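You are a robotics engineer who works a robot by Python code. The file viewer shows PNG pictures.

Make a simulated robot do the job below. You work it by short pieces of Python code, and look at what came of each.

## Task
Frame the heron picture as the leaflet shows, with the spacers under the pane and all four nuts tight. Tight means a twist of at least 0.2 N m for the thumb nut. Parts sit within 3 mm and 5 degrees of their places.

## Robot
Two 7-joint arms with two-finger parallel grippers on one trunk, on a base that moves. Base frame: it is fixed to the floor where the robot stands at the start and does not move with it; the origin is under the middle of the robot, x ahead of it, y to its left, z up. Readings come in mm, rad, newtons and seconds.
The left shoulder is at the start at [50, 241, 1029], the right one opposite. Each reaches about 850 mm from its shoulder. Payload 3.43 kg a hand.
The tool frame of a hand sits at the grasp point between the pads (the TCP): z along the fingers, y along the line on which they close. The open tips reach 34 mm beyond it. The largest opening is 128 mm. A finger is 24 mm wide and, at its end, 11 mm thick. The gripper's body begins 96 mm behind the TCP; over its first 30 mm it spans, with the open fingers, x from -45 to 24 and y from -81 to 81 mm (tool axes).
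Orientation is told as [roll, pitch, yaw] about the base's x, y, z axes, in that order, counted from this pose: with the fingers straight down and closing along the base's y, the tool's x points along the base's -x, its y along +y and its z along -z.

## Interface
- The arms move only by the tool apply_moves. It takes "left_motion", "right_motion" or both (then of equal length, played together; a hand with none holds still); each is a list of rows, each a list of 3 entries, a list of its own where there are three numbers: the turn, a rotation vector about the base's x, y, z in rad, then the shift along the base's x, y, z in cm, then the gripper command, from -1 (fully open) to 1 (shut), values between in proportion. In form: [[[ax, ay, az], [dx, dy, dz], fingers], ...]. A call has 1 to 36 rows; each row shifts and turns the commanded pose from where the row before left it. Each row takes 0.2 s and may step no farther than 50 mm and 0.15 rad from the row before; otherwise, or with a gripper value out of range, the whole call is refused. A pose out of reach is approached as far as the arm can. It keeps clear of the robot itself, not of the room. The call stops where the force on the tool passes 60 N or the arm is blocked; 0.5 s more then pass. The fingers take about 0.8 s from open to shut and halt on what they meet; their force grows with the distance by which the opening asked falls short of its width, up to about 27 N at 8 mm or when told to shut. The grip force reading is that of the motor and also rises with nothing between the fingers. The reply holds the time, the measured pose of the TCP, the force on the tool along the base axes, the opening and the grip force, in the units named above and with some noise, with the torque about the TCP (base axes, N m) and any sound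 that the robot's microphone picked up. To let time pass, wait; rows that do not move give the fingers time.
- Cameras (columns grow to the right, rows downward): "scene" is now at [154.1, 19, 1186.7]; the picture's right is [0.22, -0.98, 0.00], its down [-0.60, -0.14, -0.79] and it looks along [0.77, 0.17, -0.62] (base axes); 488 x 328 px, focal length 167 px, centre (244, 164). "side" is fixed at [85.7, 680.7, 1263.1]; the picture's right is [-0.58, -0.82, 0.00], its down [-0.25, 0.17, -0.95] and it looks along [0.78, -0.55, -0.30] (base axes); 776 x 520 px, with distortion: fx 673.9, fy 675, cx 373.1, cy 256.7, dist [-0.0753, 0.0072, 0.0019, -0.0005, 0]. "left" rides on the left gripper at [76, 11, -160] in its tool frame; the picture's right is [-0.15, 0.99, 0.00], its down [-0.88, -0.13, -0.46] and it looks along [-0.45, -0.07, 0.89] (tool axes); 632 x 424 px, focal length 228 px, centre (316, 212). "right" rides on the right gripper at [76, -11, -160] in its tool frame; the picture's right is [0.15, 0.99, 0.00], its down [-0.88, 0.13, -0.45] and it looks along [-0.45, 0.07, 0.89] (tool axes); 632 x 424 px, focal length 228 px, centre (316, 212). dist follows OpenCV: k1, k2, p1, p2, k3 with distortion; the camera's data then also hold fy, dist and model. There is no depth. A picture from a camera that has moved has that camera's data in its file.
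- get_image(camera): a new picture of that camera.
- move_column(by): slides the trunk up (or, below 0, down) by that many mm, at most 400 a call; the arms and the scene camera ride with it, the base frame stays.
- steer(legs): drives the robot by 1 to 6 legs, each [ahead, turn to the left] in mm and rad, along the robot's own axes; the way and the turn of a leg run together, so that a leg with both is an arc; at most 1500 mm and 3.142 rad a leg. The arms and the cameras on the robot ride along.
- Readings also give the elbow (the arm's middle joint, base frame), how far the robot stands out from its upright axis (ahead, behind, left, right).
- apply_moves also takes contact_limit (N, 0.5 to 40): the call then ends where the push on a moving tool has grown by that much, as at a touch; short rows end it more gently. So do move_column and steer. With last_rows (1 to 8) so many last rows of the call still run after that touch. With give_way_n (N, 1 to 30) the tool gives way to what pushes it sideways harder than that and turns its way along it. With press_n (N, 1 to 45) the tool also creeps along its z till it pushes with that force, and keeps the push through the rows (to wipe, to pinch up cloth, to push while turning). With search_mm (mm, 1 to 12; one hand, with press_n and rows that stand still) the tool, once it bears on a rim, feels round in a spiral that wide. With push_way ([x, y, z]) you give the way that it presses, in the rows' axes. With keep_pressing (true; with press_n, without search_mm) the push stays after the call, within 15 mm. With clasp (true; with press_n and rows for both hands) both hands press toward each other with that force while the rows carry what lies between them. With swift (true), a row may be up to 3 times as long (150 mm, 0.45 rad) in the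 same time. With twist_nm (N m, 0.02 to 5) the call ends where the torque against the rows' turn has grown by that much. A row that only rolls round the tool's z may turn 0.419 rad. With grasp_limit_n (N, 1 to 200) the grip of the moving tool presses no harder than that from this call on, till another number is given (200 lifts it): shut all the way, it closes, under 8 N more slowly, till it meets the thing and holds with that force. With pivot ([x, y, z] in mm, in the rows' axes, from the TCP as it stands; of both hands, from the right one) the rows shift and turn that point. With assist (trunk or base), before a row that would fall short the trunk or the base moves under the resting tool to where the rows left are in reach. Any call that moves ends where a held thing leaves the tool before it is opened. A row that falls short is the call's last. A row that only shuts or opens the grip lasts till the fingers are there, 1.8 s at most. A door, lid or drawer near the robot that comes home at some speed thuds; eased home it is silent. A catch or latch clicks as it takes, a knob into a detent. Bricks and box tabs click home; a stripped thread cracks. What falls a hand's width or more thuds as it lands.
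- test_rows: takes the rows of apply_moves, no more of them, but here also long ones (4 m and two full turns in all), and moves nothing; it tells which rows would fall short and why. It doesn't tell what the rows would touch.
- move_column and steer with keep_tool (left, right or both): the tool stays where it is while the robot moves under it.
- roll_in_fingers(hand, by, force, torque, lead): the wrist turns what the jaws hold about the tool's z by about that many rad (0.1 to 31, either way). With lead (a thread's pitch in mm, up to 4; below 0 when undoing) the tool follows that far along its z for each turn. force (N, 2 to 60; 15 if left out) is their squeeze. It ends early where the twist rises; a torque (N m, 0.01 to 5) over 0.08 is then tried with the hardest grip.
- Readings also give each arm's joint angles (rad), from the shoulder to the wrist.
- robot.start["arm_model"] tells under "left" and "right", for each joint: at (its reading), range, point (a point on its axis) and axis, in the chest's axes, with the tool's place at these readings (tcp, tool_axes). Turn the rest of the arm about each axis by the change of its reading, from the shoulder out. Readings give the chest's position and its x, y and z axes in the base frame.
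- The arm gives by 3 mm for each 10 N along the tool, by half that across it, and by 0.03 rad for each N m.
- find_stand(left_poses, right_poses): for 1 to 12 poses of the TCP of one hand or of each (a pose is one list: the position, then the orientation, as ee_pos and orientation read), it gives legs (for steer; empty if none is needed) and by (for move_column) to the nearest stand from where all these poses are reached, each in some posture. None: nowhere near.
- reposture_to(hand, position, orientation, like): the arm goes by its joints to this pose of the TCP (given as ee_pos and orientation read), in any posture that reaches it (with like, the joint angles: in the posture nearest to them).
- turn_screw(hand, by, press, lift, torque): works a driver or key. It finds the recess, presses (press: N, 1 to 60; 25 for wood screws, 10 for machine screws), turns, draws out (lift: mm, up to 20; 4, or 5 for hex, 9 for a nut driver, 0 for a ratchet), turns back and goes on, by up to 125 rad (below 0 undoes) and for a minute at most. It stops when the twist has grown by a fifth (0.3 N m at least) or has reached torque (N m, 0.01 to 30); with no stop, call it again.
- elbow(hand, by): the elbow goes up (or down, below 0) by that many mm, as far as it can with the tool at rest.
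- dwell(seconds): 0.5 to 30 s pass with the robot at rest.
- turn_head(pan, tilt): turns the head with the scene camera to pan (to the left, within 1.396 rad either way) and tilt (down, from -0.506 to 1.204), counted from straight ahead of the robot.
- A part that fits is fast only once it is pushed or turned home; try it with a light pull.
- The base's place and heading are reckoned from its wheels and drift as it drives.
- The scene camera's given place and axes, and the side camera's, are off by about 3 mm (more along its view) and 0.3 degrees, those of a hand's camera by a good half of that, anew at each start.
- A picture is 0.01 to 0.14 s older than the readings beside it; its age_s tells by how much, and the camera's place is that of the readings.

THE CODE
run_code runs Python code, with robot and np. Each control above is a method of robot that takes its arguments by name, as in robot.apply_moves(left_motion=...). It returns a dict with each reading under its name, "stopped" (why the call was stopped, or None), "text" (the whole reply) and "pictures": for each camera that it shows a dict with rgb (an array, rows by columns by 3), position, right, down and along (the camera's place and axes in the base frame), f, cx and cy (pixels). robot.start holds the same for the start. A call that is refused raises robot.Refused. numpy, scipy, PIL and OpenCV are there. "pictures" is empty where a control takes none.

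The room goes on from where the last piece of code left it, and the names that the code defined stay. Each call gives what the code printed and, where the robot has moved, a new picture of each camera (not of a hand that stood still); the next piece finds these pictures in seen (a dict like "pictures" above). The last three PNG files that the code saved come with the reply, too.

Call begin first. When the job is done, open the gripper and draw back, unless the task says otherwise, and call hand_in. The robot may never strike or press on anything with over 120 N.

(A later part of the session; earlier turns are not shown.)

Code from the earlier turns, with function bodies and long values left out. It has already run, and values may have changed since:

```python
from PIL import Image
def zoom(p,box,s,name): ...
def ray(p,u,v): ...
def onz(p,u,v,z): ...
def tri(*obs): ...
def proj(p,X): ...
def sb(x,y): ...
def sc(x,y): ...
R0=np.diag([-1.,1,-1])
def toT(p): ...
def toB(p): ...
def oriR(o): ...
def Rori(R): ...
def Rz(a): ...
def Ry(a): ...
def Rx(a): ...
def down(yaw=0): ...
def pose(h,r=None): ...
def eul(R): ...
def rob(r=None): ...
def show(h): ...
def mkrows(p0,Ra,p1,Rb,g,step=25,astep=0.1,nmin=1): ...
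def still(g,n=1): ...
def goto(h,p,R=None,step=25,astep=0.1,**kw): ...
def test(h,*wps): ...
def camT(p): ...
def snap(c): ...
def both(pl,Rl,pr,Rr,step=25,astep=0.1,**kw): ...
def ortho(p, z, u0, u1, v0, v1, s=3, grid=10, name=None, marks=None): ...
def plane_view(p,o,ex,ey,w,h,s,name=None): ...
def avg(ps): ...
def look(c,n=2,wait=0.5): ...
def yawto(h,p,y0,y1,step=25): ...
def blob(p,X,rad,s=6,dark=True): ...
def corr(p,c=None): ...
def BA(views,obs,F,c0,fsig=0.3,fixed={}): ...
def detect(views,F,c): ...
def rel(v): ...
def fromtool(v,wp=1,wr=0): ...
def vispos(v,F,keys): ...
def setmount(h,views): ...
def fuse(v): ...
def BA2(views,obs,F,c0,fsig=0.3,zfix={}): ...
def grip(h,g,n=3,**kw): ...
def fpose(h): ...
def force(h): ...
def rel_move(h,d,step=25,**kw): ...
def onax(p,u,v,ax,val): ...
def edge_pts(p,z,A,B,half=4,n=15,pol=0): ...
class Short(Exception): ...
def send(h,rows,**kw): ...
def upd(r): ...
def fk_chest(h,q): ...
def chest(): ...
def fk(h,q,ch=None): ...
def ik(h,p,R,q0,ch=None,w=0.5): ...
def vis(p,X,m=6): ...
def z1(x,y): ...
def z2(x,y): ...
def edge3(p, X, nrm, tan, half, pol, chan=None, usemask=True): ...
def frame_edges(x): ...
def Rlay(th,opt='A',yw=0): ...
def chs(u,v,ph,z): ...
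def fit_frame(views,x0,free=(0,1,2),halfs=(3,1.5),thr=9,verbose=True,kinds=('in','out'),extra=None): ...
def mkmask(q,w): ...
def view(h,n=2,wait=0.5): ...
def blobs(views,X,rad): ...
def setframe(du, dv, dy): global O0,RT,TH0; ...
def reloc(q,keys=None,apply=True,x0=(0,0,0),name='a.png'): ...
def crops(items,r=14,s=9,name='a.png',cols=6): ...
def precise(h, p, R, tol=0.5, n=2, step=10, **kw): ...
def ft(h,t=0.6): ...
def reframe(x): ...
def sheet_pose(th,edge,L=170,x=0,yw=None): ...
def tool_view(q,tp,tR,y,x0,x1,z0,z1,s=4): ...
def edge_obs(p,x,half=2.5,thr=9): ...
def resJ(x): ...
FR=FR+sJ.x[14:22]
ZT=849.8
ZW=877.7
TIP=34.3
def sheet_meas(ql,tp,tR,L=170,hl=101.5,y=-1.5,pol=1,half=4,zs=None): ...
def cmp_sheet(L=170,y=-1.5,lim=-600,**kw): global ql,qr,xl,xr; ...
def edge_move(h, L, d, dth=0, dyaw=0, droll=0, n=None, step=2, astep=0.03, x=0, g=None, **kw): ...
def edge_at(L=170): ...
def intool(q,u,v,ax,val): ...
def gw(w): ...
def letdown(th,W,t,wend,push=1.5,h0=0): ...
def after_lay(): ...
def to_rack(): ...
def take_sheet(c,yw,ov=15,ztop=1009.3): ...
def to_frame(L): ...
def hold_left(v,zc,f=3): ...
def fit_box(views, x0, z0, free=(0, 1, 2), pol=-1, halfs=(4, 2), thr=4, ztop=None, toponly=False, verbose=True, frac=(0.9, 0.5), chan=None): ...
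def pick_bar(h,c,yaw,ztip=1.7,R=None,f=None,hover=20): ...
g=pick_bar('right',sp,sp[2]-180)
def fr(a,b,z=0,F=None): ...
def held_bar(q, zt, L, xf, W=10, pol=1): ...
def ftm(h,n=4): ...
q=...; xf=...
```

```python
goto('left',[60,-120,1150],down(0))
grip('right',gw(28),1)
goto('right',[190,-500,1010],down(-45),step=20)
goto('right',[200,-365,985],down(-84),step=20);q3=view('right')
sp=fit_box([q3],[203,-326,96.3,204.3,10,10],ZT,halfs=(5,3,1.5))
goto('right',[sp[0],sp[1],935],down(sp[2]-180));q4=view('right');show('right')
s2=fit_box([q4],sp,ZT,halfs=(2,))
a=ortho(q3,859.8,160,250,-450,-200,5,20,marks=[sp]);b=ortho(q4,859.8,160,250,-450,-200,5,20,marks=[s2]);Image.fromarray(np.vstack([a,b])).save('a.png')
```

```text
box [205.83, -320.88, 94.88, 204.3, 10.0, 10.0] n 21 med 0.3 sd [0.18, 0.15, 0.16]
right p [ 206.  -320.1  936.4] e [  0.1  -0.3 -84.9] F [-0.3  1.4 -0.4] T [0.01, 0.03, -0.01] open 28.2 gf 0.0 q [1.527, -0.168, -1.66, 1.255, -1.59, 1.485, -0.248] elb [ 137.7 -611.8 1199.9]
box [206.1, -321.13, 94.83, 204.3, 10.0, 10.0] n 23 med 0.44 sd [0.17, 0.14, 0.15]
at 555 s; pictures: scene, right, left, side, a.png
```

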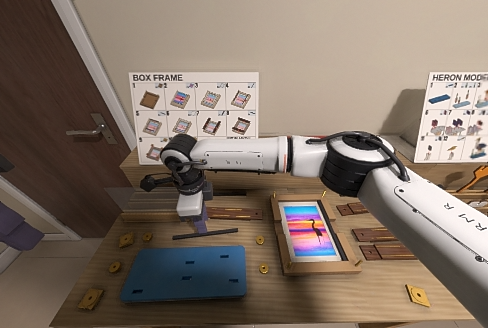

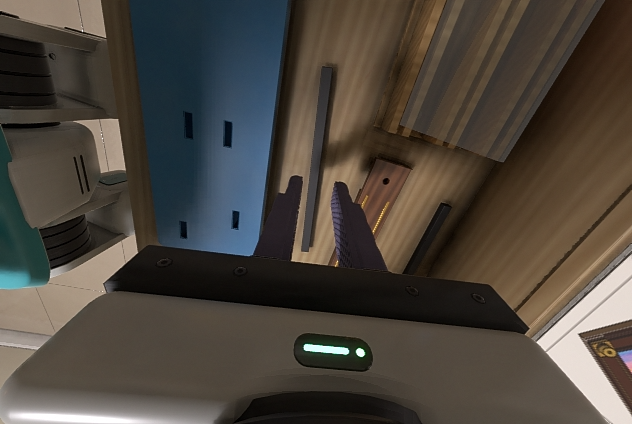

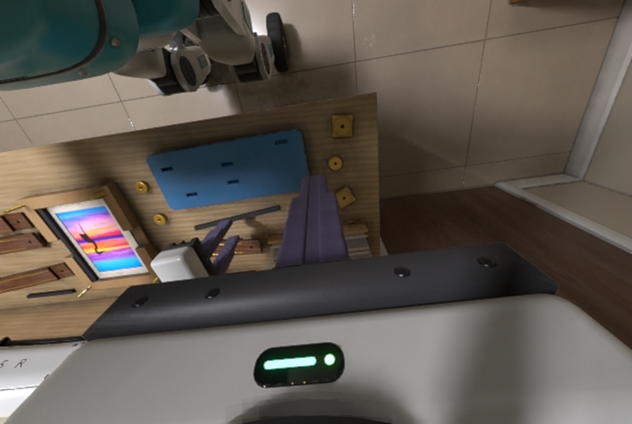

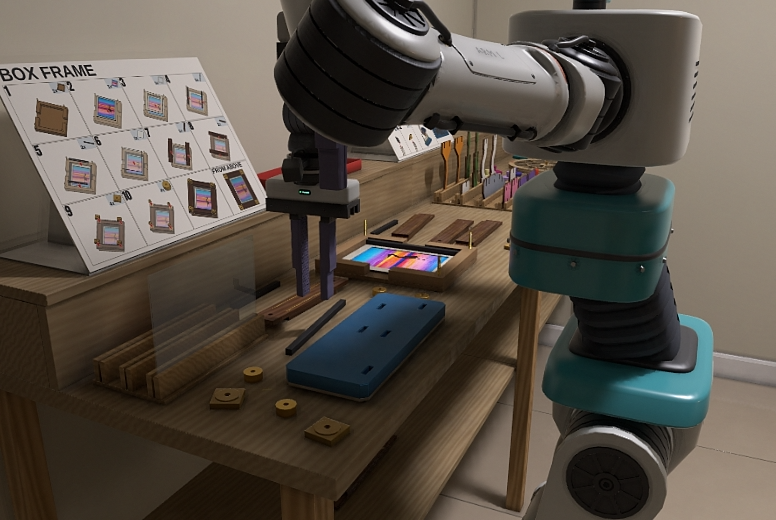

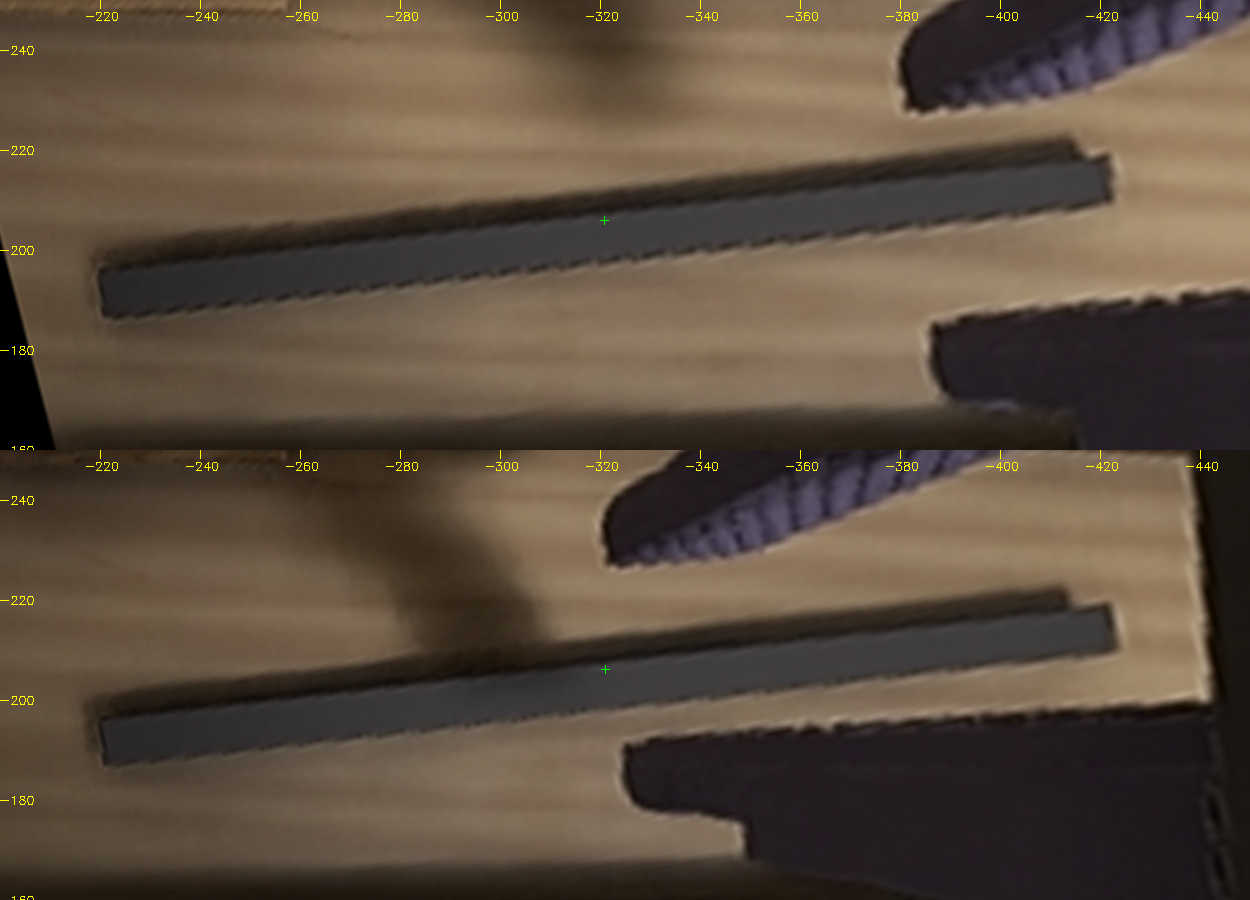

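```python
def chroma(q):
    w=dict(q);a=q['rgb'].astype(np.float32);c=(a[...,0]-a[...,2])/(a[...,0]+a[...,2]+8)*400+60
    w['_g']=np.dstack([c,c,c]).astype(np.float32);return w
s2=fit_box([chroma(q3),chroma(q4)],[203.2,-321.3,96.4,203.5,10,10],ZT,halfs=(2.5,),free=(0,1,2,3))
g=pick_bar('right',[203.2,-321.3],96.44-180)
rel_move('right',[0,0,20],step=6)
rel_move('right',[0,-80,65],step=15)
FC=FR.copy();FC[:3]=[211.9,-645.0,0.5]
goto('right',fr(0,70,968,FC),down(FC[2]),step=18,astep=0.08)
precise('right',fr(0,70.5,919,FC),down(FC[2]))
q=view('right');xf=fit_frame([q],FR);print(q['tp'],eul(q['tR']),ft('right'))
e=held_bar(q,q['tp'][2]-(g[0][2]-ZT-10),203.5,xf)
a=ortho(q,ZW,70,300,-690,-520,4,20,'a.png')
```

```text
box [203.1, -320.97, 96.46, 201.38, 10.0, 10.0] n 57 med 0.48 sd [0.14, 0.1, 0.14, 0.19]
at [-0.9 -0.3 -1.1] ([-0.03, 0.31, -0.46], [-0.01, -0.03, -0.04], 28.2, 0.1)
gripped [-0.8 -0.3 -1. ] ([0.07, 0.17, -0.03], [0.03, -0.04, -0.02], 8.9, 27.2)
frame [211.99, -644.48, 0.59] n 28 med 0.07 sd [0.09, 0.09, 0.07]
[ 210.7 -574.4  919.3] [0.  0.  0.8] ([0.03, 0.25, -0.05], [-0.02, -0.01, 0.01], 8.9, 27.0)
end [-102.6   69.7  894.3] x in tool 102.08 sides [[[-94.3, 76.5], [-94.3, 64.3]], [[-86.3, 76.4], [-86.3, 64.3]], [[-30.6, 76.4], [-30.5, 64.6]], [[-22.6, 75.7], [-22.5, 64.7]]]
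at 575 s; pictures: scene, right, side, a.png
```

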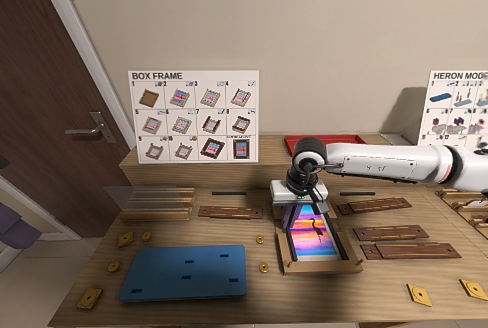

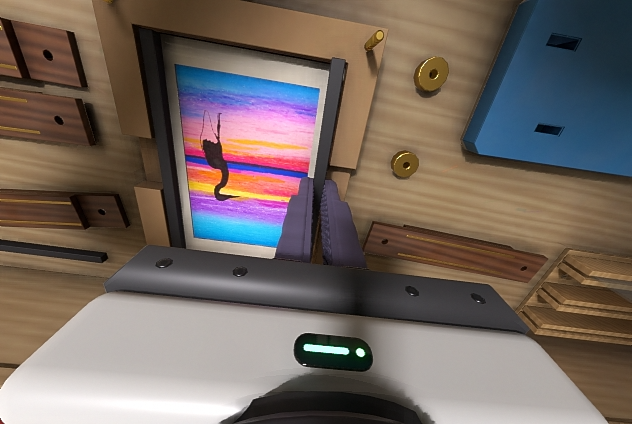

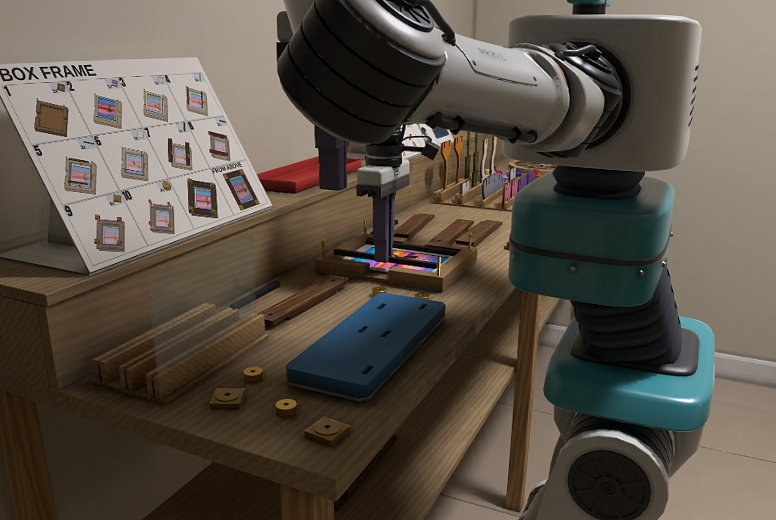

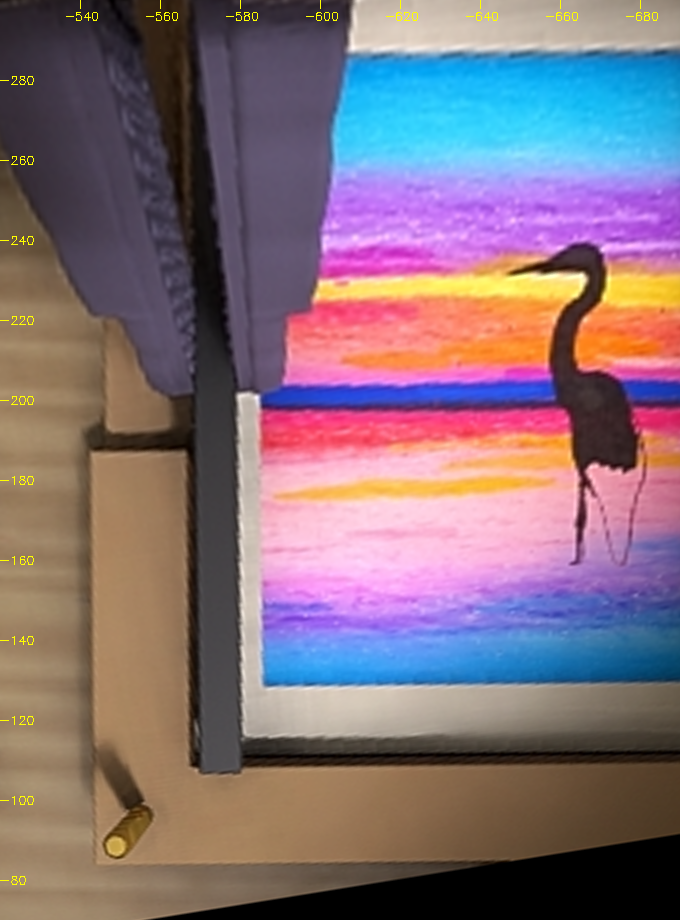

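```python
bot=lambda q:q['tp'][2]-(g[0][2]-ZT)
rel_move('right',[0.6,1,-3.5],step=2)
q=view('right');xf=fit_frame([q],FR);e=held_bar(q,bot(q)+10,203.5,xf);print(bot(q))
r=rel_move('right',[-102.0-e[0],0,0],step=1) if abs(e[0]+102)>0.5 else None
r=rel_move('right',[0,0,869.5-bot(q)],step=1,contact_limit=2)
q=view('right');xf=fit_frame([q],FR);e=held_bar(q,bot(q)+10,203.5,xf);print(bot(q),ft('right'))
```

```text
frame [211.93, -644.02, 0.53] n 27 med 0.01 sd [0.09, 0.1, 0.07]
end [-102.9   70.9  890.1] x in tool 102.15 sides [[[-94.5, 76.6], [-94.5, 65.4]], [[-86.5, 76.6], [-86.5, 65.6]], [[-30.8, 76.8], [-30.7, 65.9]], [[-22.8, 77.1], [-22.7, 66.0]]]
880.1315677012034
>> stopped in row 4 (right hand): the force on the tool changed by as much as was asked; the commanded pose now lies on the row's line, as far along as the tool got
frame [212.06, -645.0, 0.52] n 28 med 0.07 sd [0.09, 0.11, 0.07]
end [-101.7   71.4  889.3] x in tool 102.75 sides [[[-92.7, 77.1], [-92.6, 65.9]], [[-84.7, 77.1], [-84.6, 66.1]], [[-28.9, 77.1], [-28.9, 66.2]], [[-20.9, 77.3], [-20.9, 66.3]]]
879.2958038948163 ([-0.31, -0.75, 0.9], [0.0, -0.14, -0.03], 8.9, 27.3)
at 580 s; pictures: scene, right, side
```

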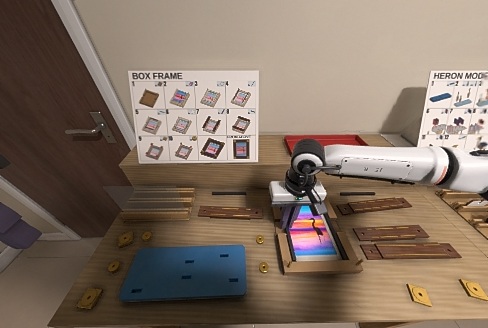

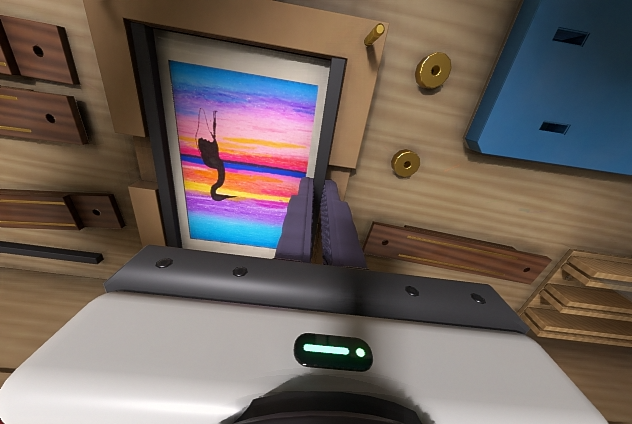

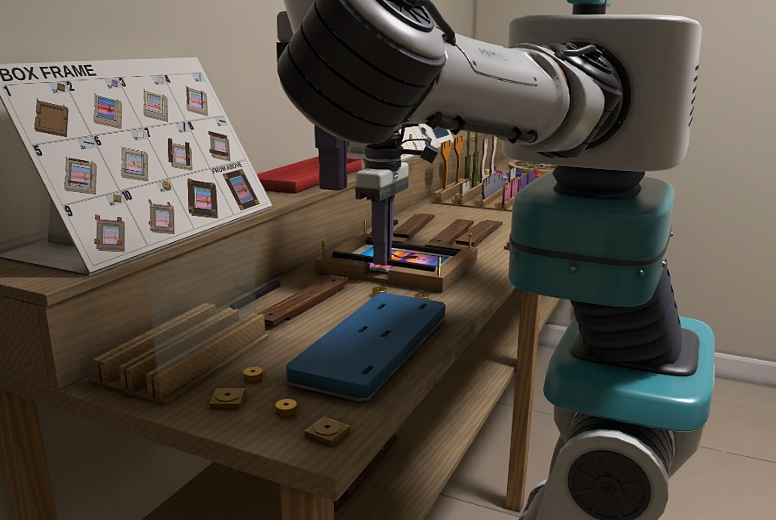

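```python
rel_move('right',[-0.8,0,0.5],step=1)
r=rel_move('right',[0,0,-10],step=1,contact_limit=2)
q=view('right');xf=fit_frame([q],FR);e=held_bar(q,bot(q)+10,203.5,xf);print(bot(q),ft('right'))
```

```text
frame [212.27, -644.39, 0.49] n 27 med 0.01 sd [0.09, 0.1, 0.07]
end [-103.1   70.7  878.3] x in tool 103.35 sides [[[-93.5, 77.5], [-93.4, 65.3]], [[-85.5, 77.5], [-85.4, 65.4]], [[-29.8, 77.5], [-29.7, 65.6]], [[-21.8, 76.4], [-21.7, 65.9]]]
868.2974076941522 ([0.28, 0.18, 0.03], [-0.0, -0.02, -0.01], 8.9, 27.0)
at 584 s; pictures: scene, right, side
```

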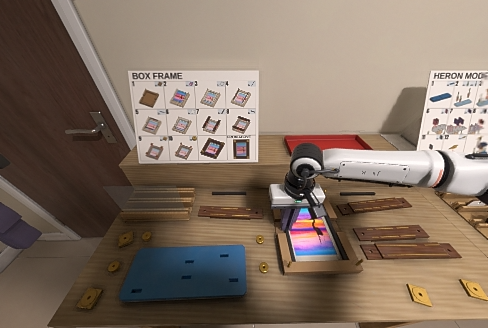

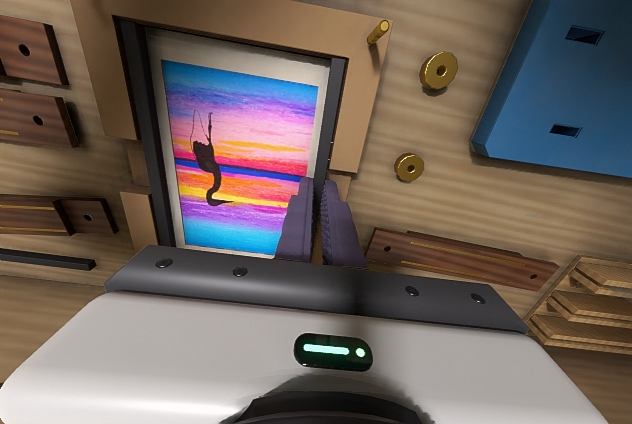

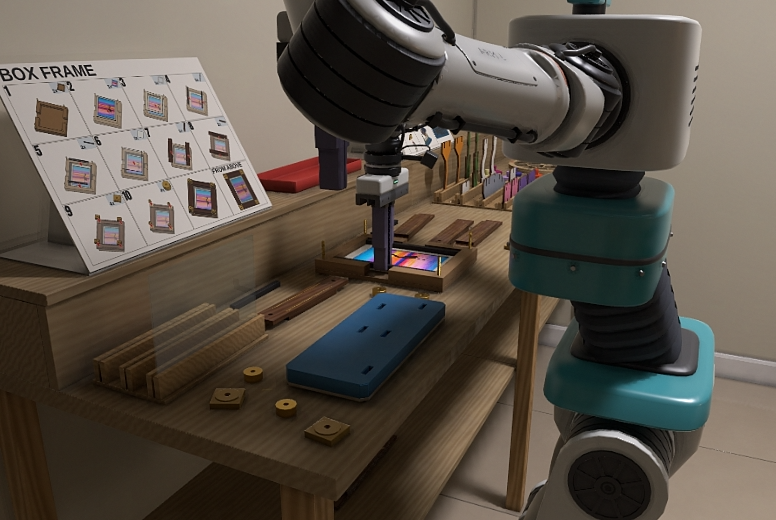

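```python
r=rel_move('right',[0,2.3,0],step=0.4,contact_limit=1.5)
r=rel_move('right',[0,0,-4.5],step=0.5,contact_limit=2)
q=view('right');print(bot(q),q['tp'],ft('right'))
grip('right',gw(20),3)
rel_move('right',[0,0,25],step=5)
grip('right',1,1)
goto('right',fr(0,-50,925,FC),down(FC[2]),step=15)
p,_=precise('right',fr(0,-51,904,FC),down(FC[2]),step=5);print(p)
r=rel_move('right',[0,-57.3-(p[1]-FC[1]),0],step=0.4,contact_limit=1.3);print(fpose('right')[0],ft('right'))
rel_move('right',[0,4,0],step=2);rel_move('right',[0,0,25],step=6)
grip('right',-1,1)
goto('right',[230,-640,985],down(0),step=15)
q=view('right');xf=fit_frame([q],FR)
ortho(q,875,70,360,-770,-520,3,20,'a.png');QS=q
```

```text
>> stopped in row 4 (right hand): the force on the tool changed by as much as was asked; the commanded pose now lies on the row's line, as far along as the tool got
868.50080732617 [ 211.4 -571.8  903.5] ([-0.45, -2.65, 0.12], [-0.05, 0.01, -0.07], 8.9, 26.9)
[ 212.6 -694.7  903.2]
[ 212.3 -702.2  903.1] ([-0.23, -0.02, 0.17], [-0.01, -0.03, -0.01], 0.0, 21.1)
frame [211.62, -645.59, 0.56] n 53 med 0.08 sd [0.07, 0.07, 0.05]
at 607 s; pictures: scene, right, side, a.png
```

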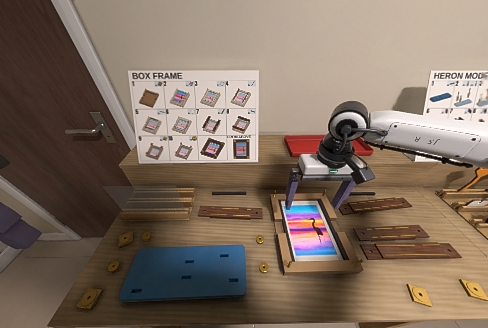

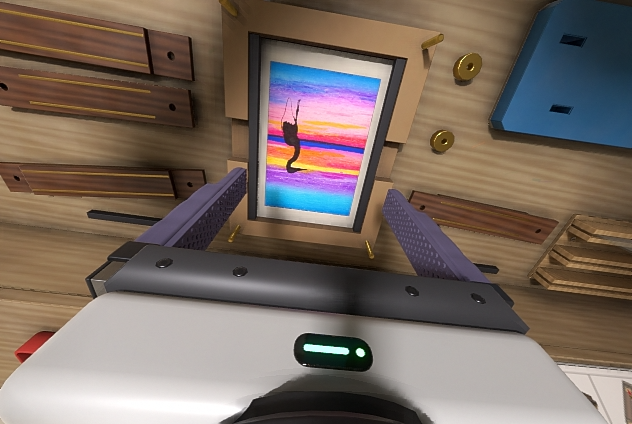

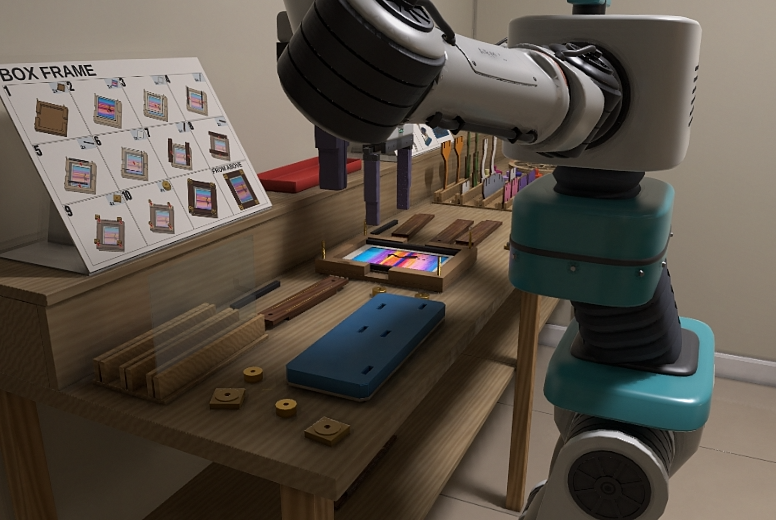

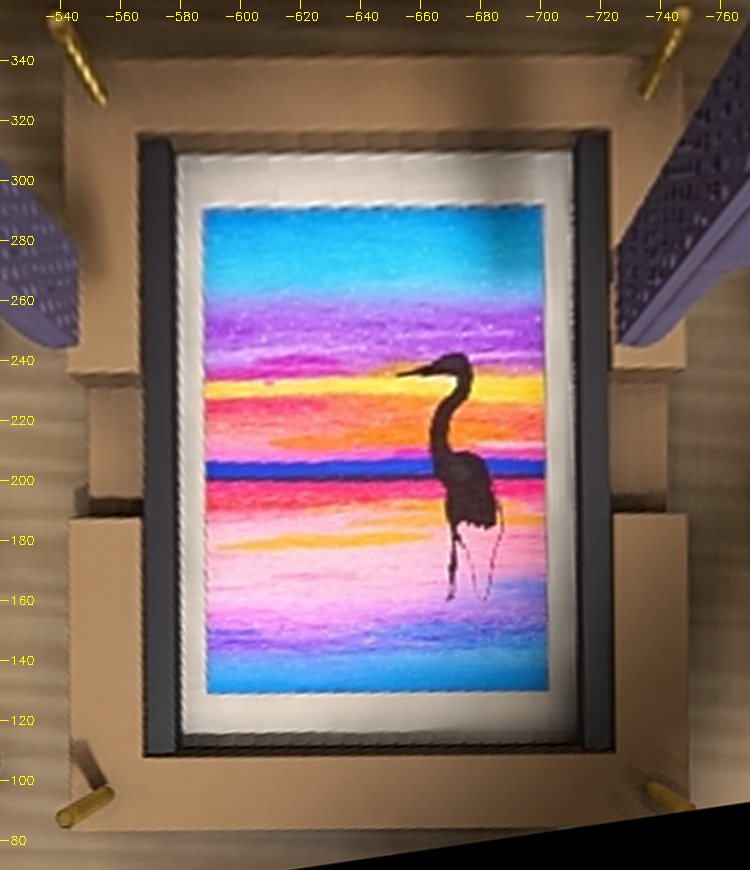

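```python
goto('right',[300,-760,1040],Ry(-20)@R0,step=15);B1=view('right')
goto('right',[320,-880,1020],Ry(-20)@R0,step=15);B2=view('right')
goto('right',[300,-880,1050],down(-90),step=15);B3=view('right')
goto('right',[280,-560,1060],down(-90),step=20);B4=view('right')
goto('right',[300,-440,1030],Rz(20)@Ry(-20)@R0,step=15);B5=view('right');show('right')
Image.fromarray(np.vstack([np.hstack([B1['rgb'][:300],B2['rgb'][:300]]),np.hstack([B3['rgb'][:300],B4['rgb'][:300]]),np.hstack([B5['rgb'][:300],QS['rgb'][:300]])])).save('a.png')
```

```text
right p [ 297.4 -440.6 1031.2] e [ -0.1 -20.5  19.9] F [-0.6 -0.2  0. ] T [0.05, -0.02, 0.01] open 127.8 gf 0.1 q [1.696, 0.304, -1.602, 1.662, -1.754, 1.375, -2.117] elb [ 132.9 -755.3 1250.7]
at 625 s; pictures: scene, right, side, a.png
```

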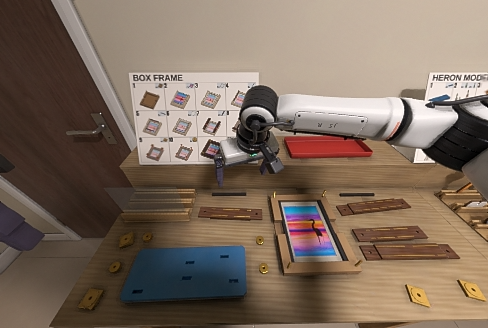

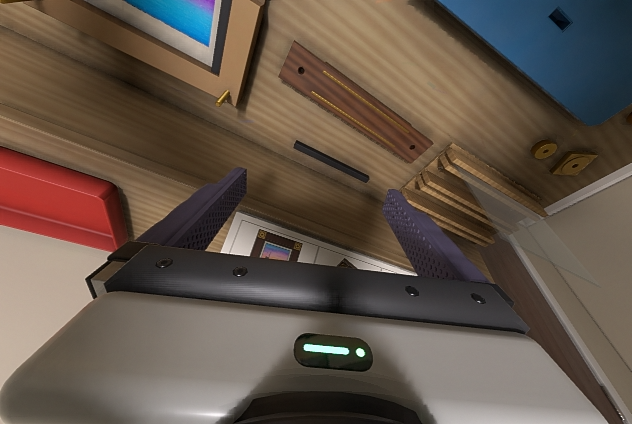

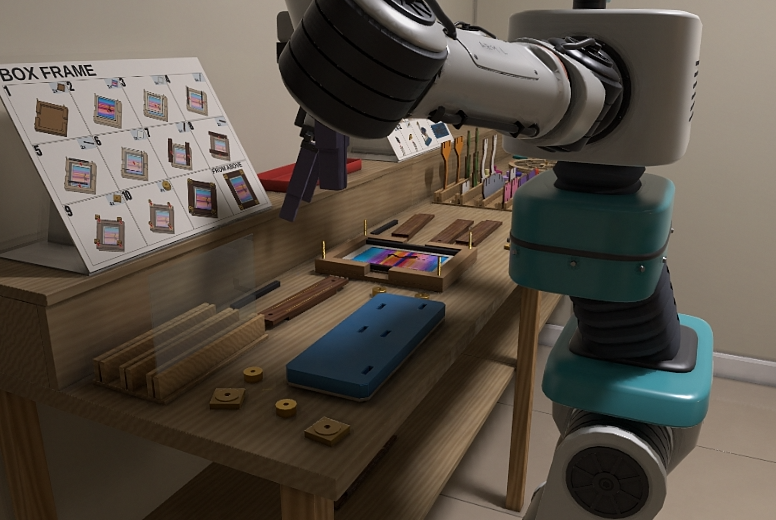

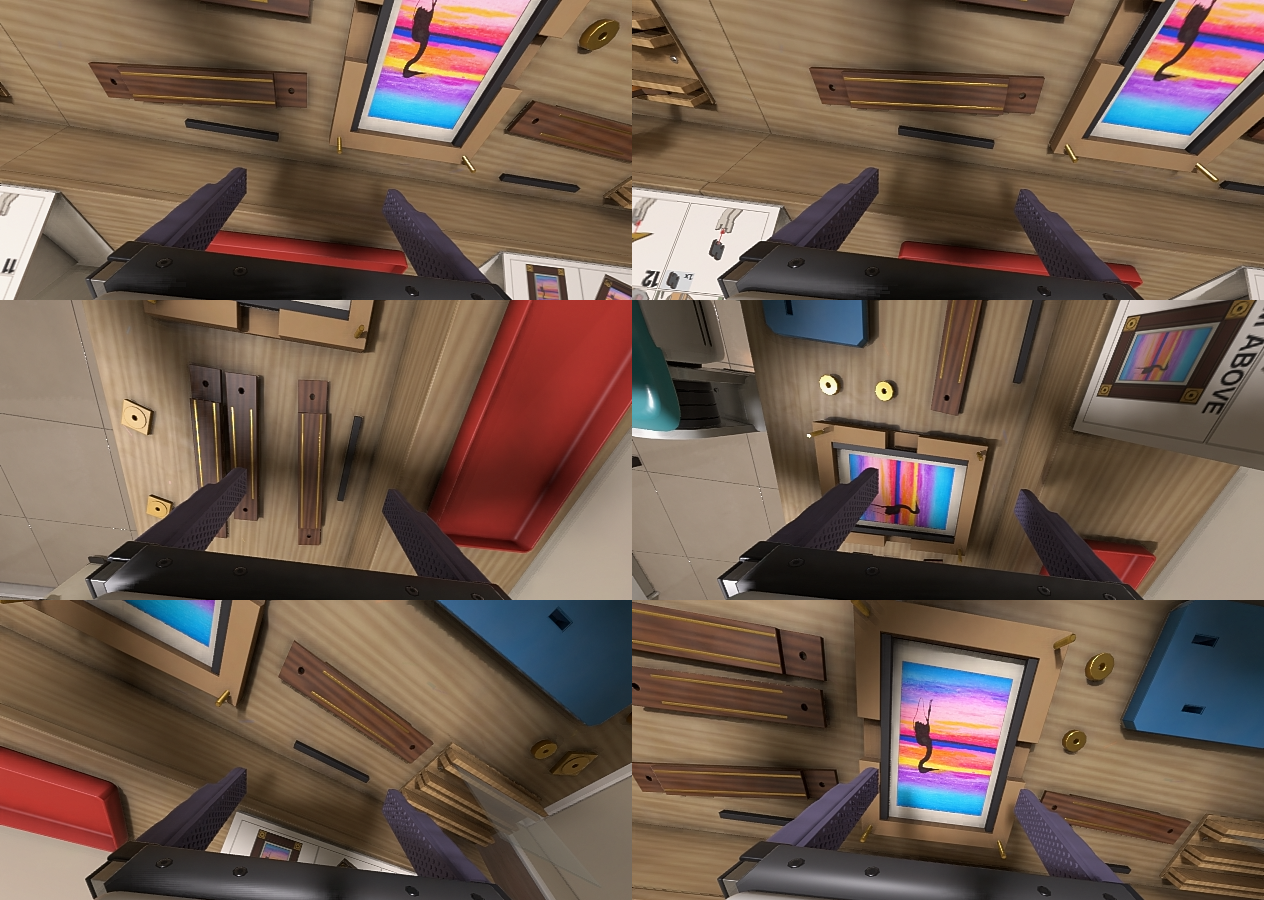

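```python
print('leaflet corner',*tri((B1,497,253),(B4,1074-632,431-300),(B5,237,812-600),(B2,1243-632,268)))
print('tray',*tri((B2,901-632,246),(B3,428,515-300),(B1,212,234)),*tri((B1,407,254),(B5,113,185),(B2,1138-632,267)))
S1=fit_box([B1,B2,B3],[358,-885,90,133,10,10],ZT,halfs=(6,3,1.5),free=(0,1,2,3))
S2=fit_box([B4,B5,B1],[360,-390,90,133,10,10],ZT,halfs=(6,3,1.5),free=(0,1,2,3))
a=ortho(B3,859.8,260,420,-1000,-760,3,20,marks=[S1]);b=ortho(B5,859.8,260,420,-510,-270,3,20,marks=[S2])
c=plane_view(B2,[400,-700,1030],[0,-1,0],[0,0,-1],240,190,3);d=plane_view(B5,[400,-380,1030],[0,-1,0],[0,0,-1],240,190,3)
Image.fromarray(np.vstack([np.hstack([b,a]),np.hstack([d,c])])).save('a.png')
sd_=snap('side')
for p in (B3,B4):
    for X in ([400,-800,978],[400,-530,978]): print(proj(p,X))
zoom(B3,(330,0,560,200),5,'b.png');
```

```text
leaflet corner [ 400.7 -496.4  981.9] [3.08, 1.26, 1.54, 2.03]
tray [ 449.8 -912.   971.4] [18.35, 10.02, 17.67] [ 422.8 -619.8  985.9] [1.41, 0.79, 0.72]
box [353.52, -887.07, 89.61, 133.14, 10.0, 10.0] n 88 med 0.36 sd [0.07, 0.08, 0.11, 0.16]
box [362.84, -387.72, 89.85, 132.81, 10.0, 10.0] n 74 med 0.31 sd [0.08, 0.08, 0.12, 0.16]
[[434.6 111.3]]
[[ 688.7 -614.7]]
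[[367.3 325.9]]
[[428.7 162.7]]
at 625 s; pictures: a.png, b.png
```

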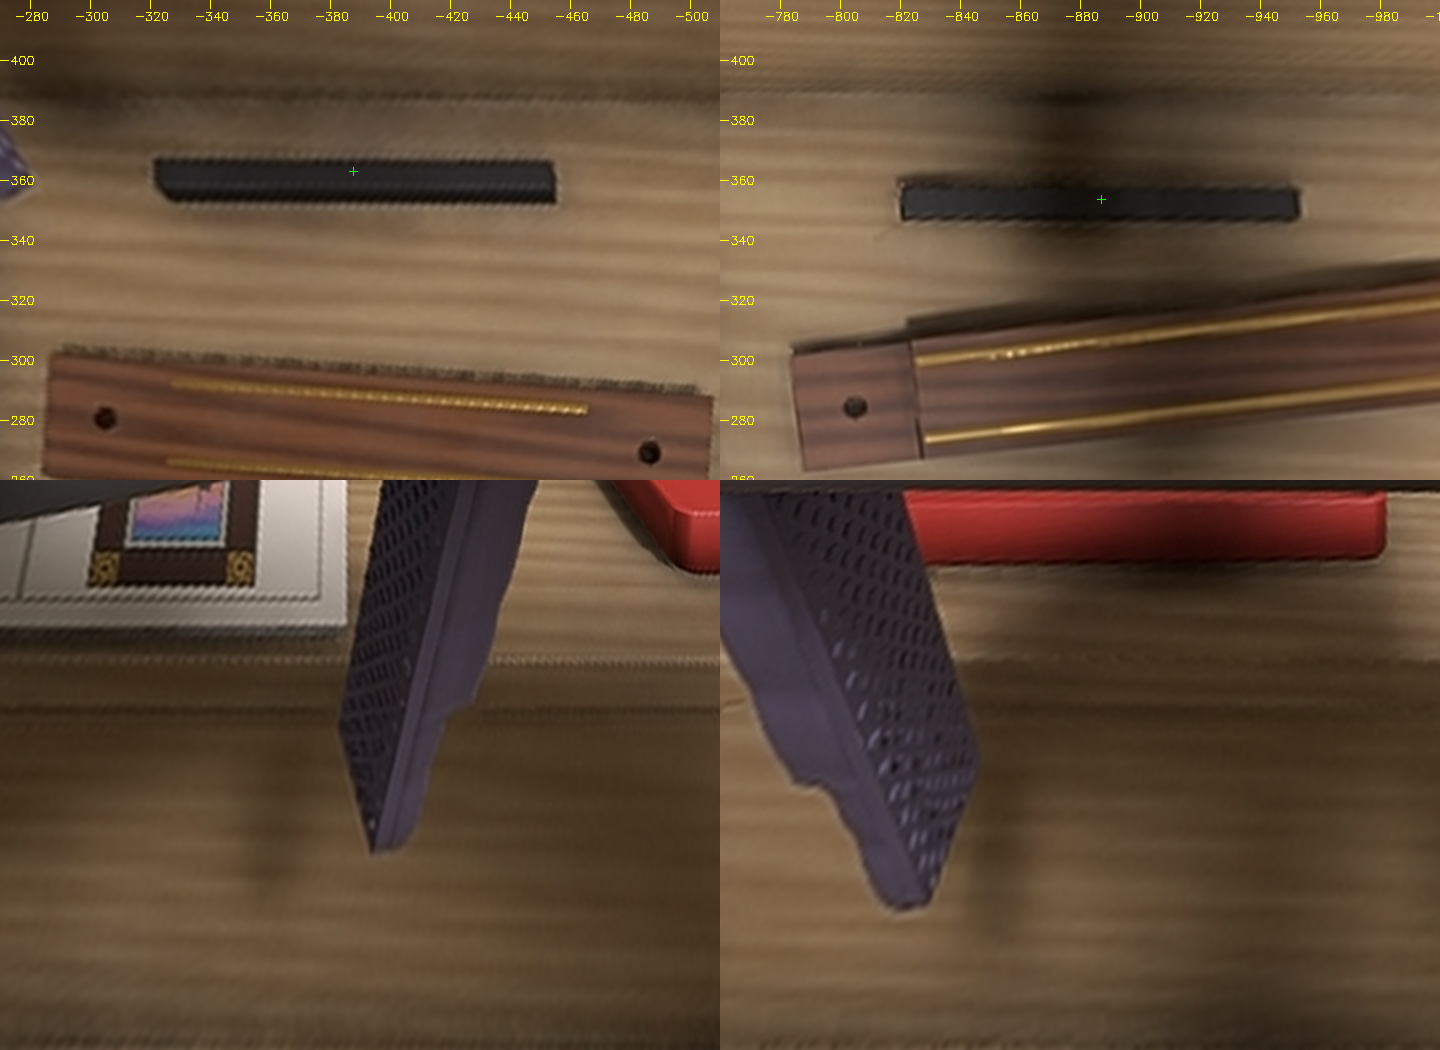

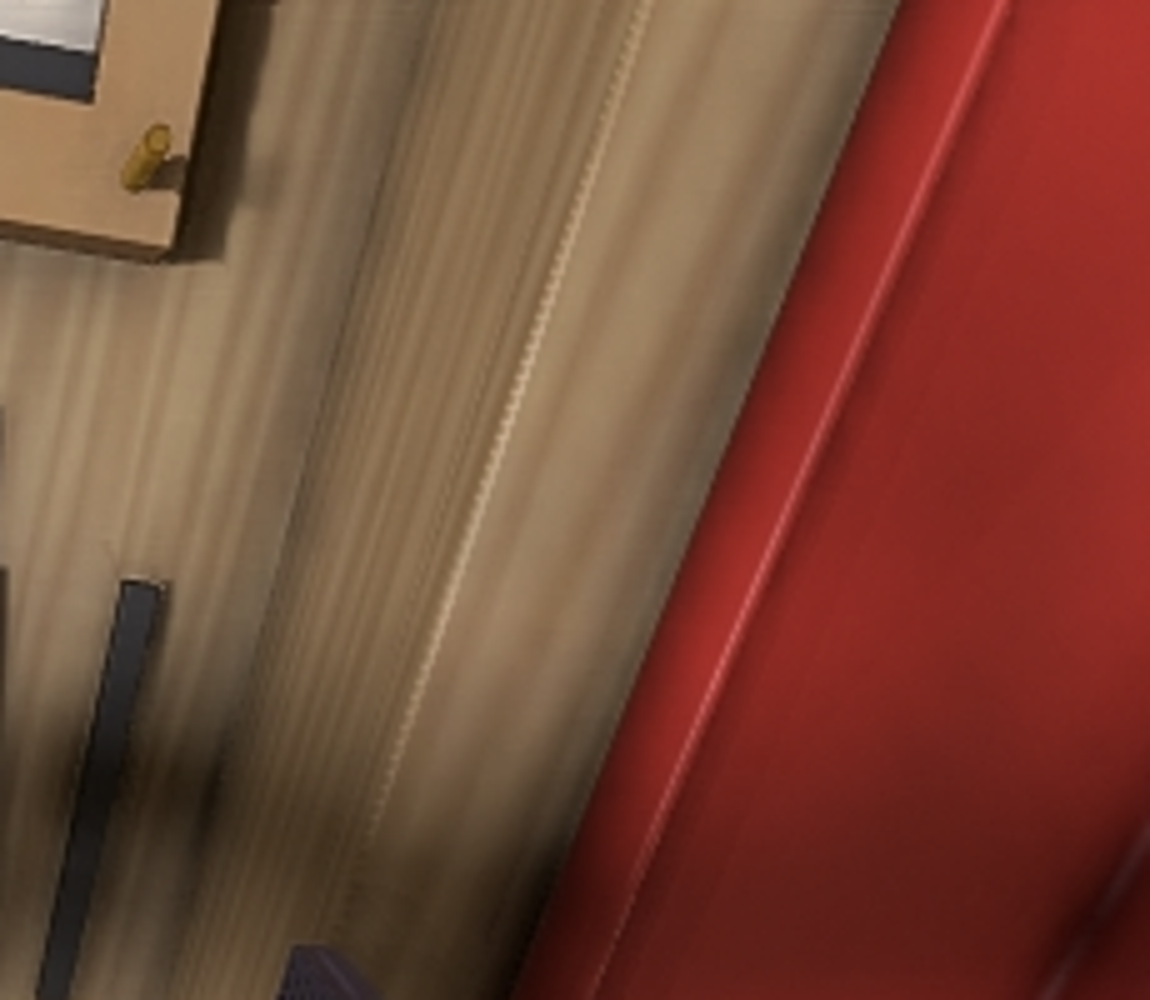

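```python
print('shelf edge',onax(B3,434,80,0,392),onax(B3,330+400/5,740/5,0,392), 'tray foot',onz(B3,330+700/5,520/5,977),'rim',onax(B3,330+760/5,580/5,2,999))
grip('right',gw(22),1)
goto('right',[270,-600,1050],down(-45),step=20)
def pick_lean(h,c,yaw,lean,zc,back=45):
    R=Ry(-lean)@down(yaw);tip=np.array([c[0],c[1],ZT+zc]);ax=R[:,2]
    ctr=tip+np.array([0,0,0])
    tgt=ctr-TIP*ax
    goto(h,tgt-110*ax,R,step=18)
    goto(h,tgt-back*ax,R,step=10,contact_limit=4)
    return tgt,R,ax
tgt,R,ax=pick_lean('right',[353.5+0.4,-887],-90.4,6,3.0)
q=view('right');s=fit_box([q],S1,ZT,halfs=(2.5,1.5));print(q['tp']-(tgt-45*ax));show('right')
ortho(q,859.8,300,400,-1000,-780,5,20,'a.png',marks=[s]);
```

```text
shelf edge [ 392.  -775.3  973.2] [ 392.  -836.8  969.6] tray foot [ 430.6 -789.3  977. ] rim [ 431.5 -797.9  999. ]
box [353.68, -887.5, 89.48, 133.14, 10.0, 10.0] n 26 med 0.1 sd [0.1, 0.11, 0.16]
[-2.3 -1.2 -0.5]
right p [ 342.7 -888.5  931.3] e [  6.2   0.1 -90.5] F [ 0.1 -0.3  0. ] T [-0.02, 0.03, -0.02] open 22.0 gf 0.0 q [1.525, 0.974, -1.646, 1.18, -1.571, 1.351, -1.367] elb [  21.1 -927.9 1198.1]
at 637 s; pictures: scene, right, side, a.png
```

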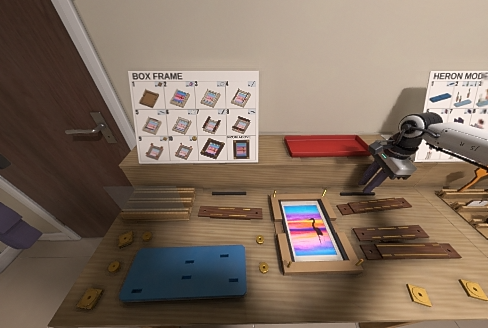

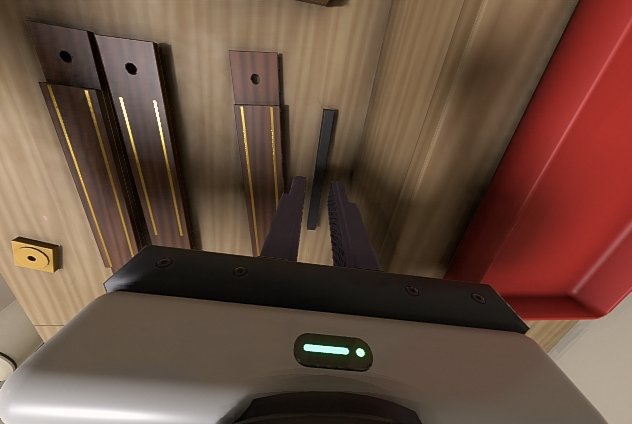

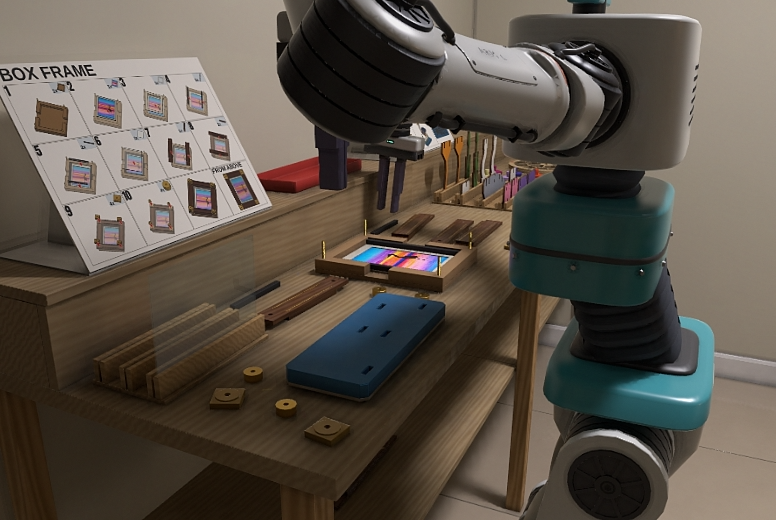

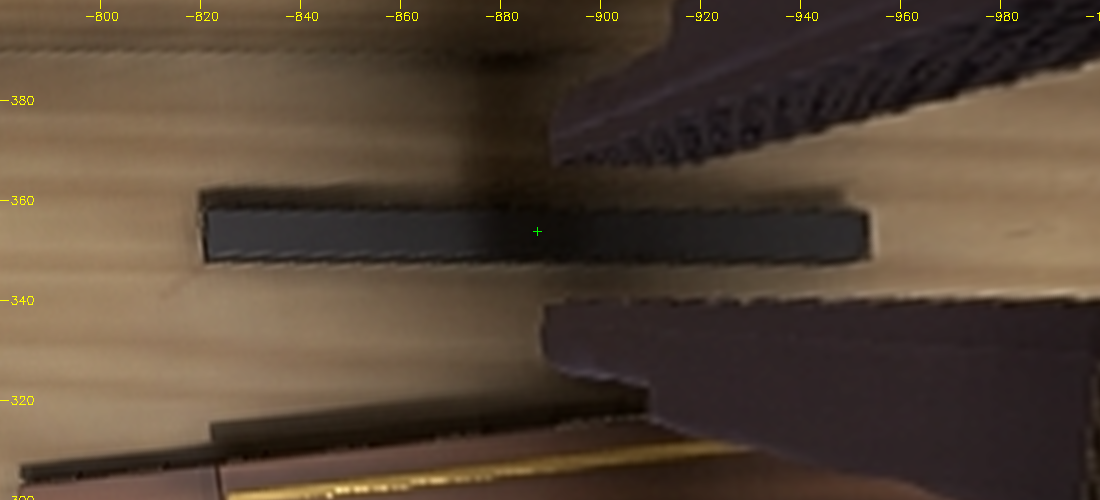

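```python
def finish_pick(h,tgt,R,ax):
    p,_=precise(h,tgt-15*ax,R,step=5,contact_limit=4)
    r=rel_move(h,tgt-p,step=2,contact_limit=2.5)
    print('at',fpose(h)[0]-tgt,ft(h))
    grip(h,1,2)
    g=fpose(h);print('gripped',g[0]-tgt,ft(h));return g[0],g[1]
tgt=tgt+[-0.5,-0.3,0]
g=finish_pick('right',tgt,R,ax)
rel_move('right',-ax*40,step=6)
rel_move('right',[-25,0,50],step=12)
FC=FR.copy();FC[:3]=[211.9,-645.2,0.53]
goto('right',fr(75,0,975,FC),down(-90+FC[2]),step=18,astep=0.08)
precise('right',fr(78,0,919,FC),down(-90+FC[2]))
q=view('right');xf=fit_frame([q],FR);print(q['tp'],eul(q['tR']),ft('right'))
HB=TIP+3.0   # TCP above the bar's underside
e=held_bar(q,q['tp'][2]-HB+10,133,xf)
a=ortho(q,875.5,230,360,-740,-520,5,20,'a.png')
```

```text
at [ 0.5  0.2 -0.2] ([-0.01, 0.34, -0.49], [-0.04, -0.01, -0.01], 22.0, 0.0)
gripped [-0.6  0.2  0.3] ([0.45, -0.28, 1.79], [0.01, -0.02, 0.0], 9.2, 27.1)
frame [211.59, -643.53, 0.54] n 28 med 0.08 sd [0.08, 0.17, 0.09]
[ 290.2 -644.5  917.5] [  0.    0.1 -89.5] ([0.05, -0.44, -0.24], [0.0, 0.02, -0.04], 9.1, 26.9)
end [ 78.7  65.7 890.2] x in tool 67.33 sides [[[84.4, 56.8], [73.4, 56.8]], [[84.2, 48.8], [73.4, 48.8]], [None, [73.3, 28.3]], [[84.1, 20.3], [73.3, 20.3]]]
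at 657 s; pictures: scene, right, side, a.png
```

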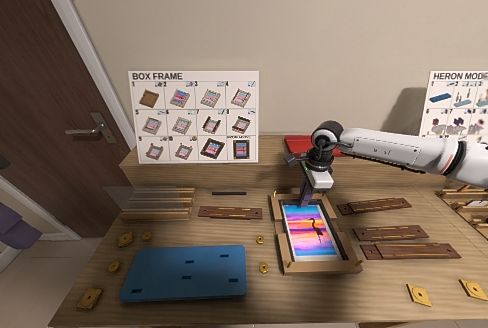

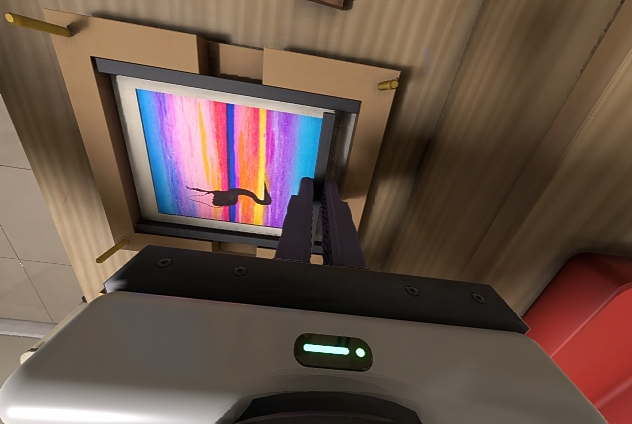

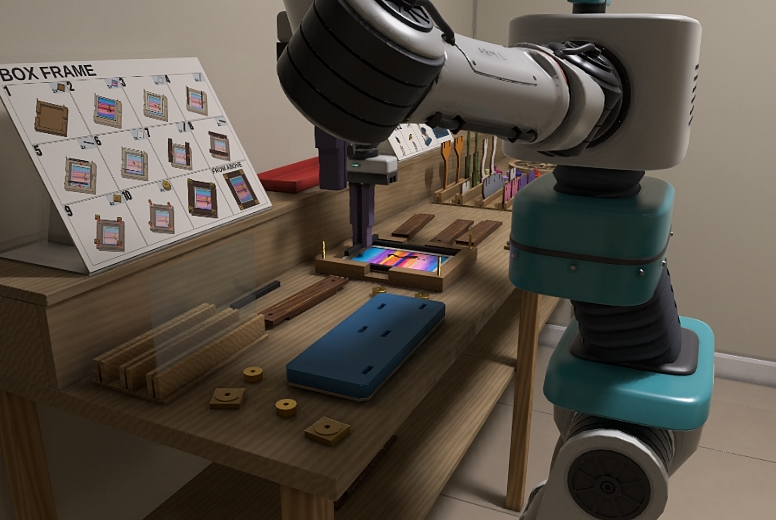

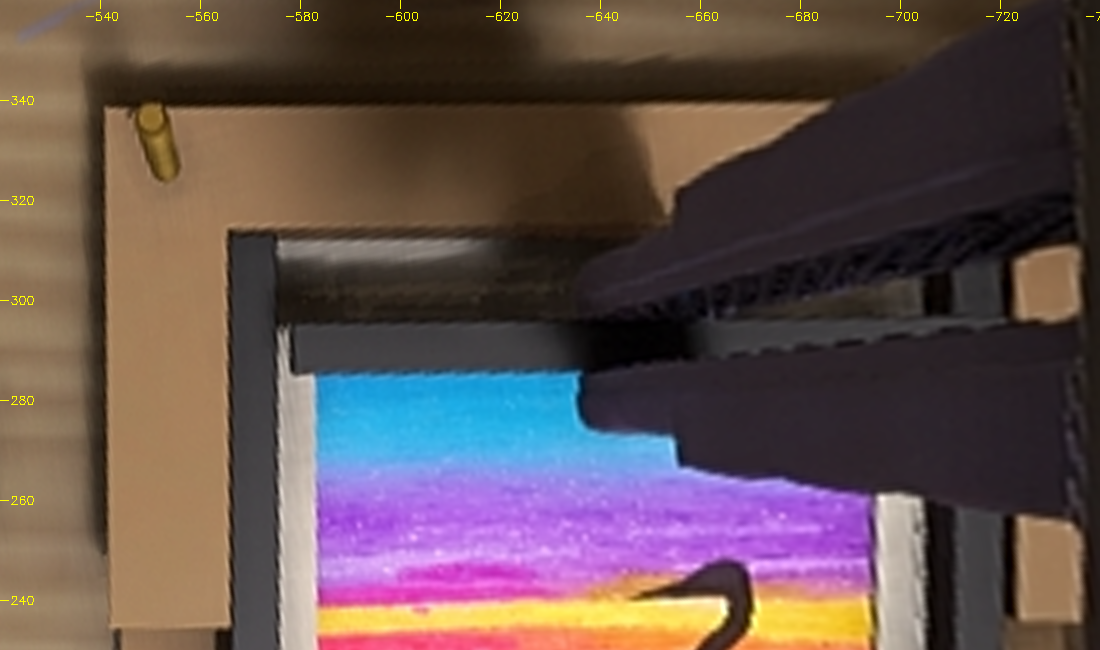

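```python
rel_move('right',[3.2,0.9,-2],step=2)
q=view('right');xf=fit_frame([q],FR);e=held_bar(q,q['tp'][2]-HB+10,133,xf)
r=rel_move('right',[82-e[0],66.7-e[1],0],step=1) if np.hypot(82-e[0],66.7-e[1])>0.7 else None
r=rel_move('right',[0,0,-16],step=0.8,contact_limit=2)
q=view('right');xf=fit_frame([q],FR);e=held_bar(q,q['tp'][2]-HB+10,133,xf);print('bottom',q['tp'][2]-HB,ft('right'))
a=ortho(q,875.5,230,360,-740,-520,5,20,'a.png')
```

```text
frame [212.1, -643.86, 0.48] n 29 med 0.07 sd [0.08, 0.16, 0.08]
end [ 81.3  67.2 887.5] x in tool 67.7 sides [[None, [75.9, 58.0]], [None, [76.0, 50.0]], [None, [76.0, 29.5]], [[86.9, 21.5], [76.0, 21.5]]]
>> stopped in row 19 (right hand): the force on the tool changed by as much as was asked; the commanded pose now lies on the row's line, as far along as the tool got
frame [211.97, -643.96, 0.59] n 22 med 0.0 sd [0.09, 0.33, 0.09]
end [ 81.8  64.6 874.3] x in tool 66.43 sides [[[87.2, 56.6], [76.3, 56.7]], [[87.4, 48.6], [76.5, 48.7]], [[87.7, 28.1], [76.4, 28.2]], [[87.3, 20.1], [76.5, 20.2]]]
bottom 864.3084929052077 ([-0.11, -0.14, 0.21], [-0.01, -0.03, -0.01], 9.1, 27.2)
at 665 s; pictures: scene, right, side, a.png
```

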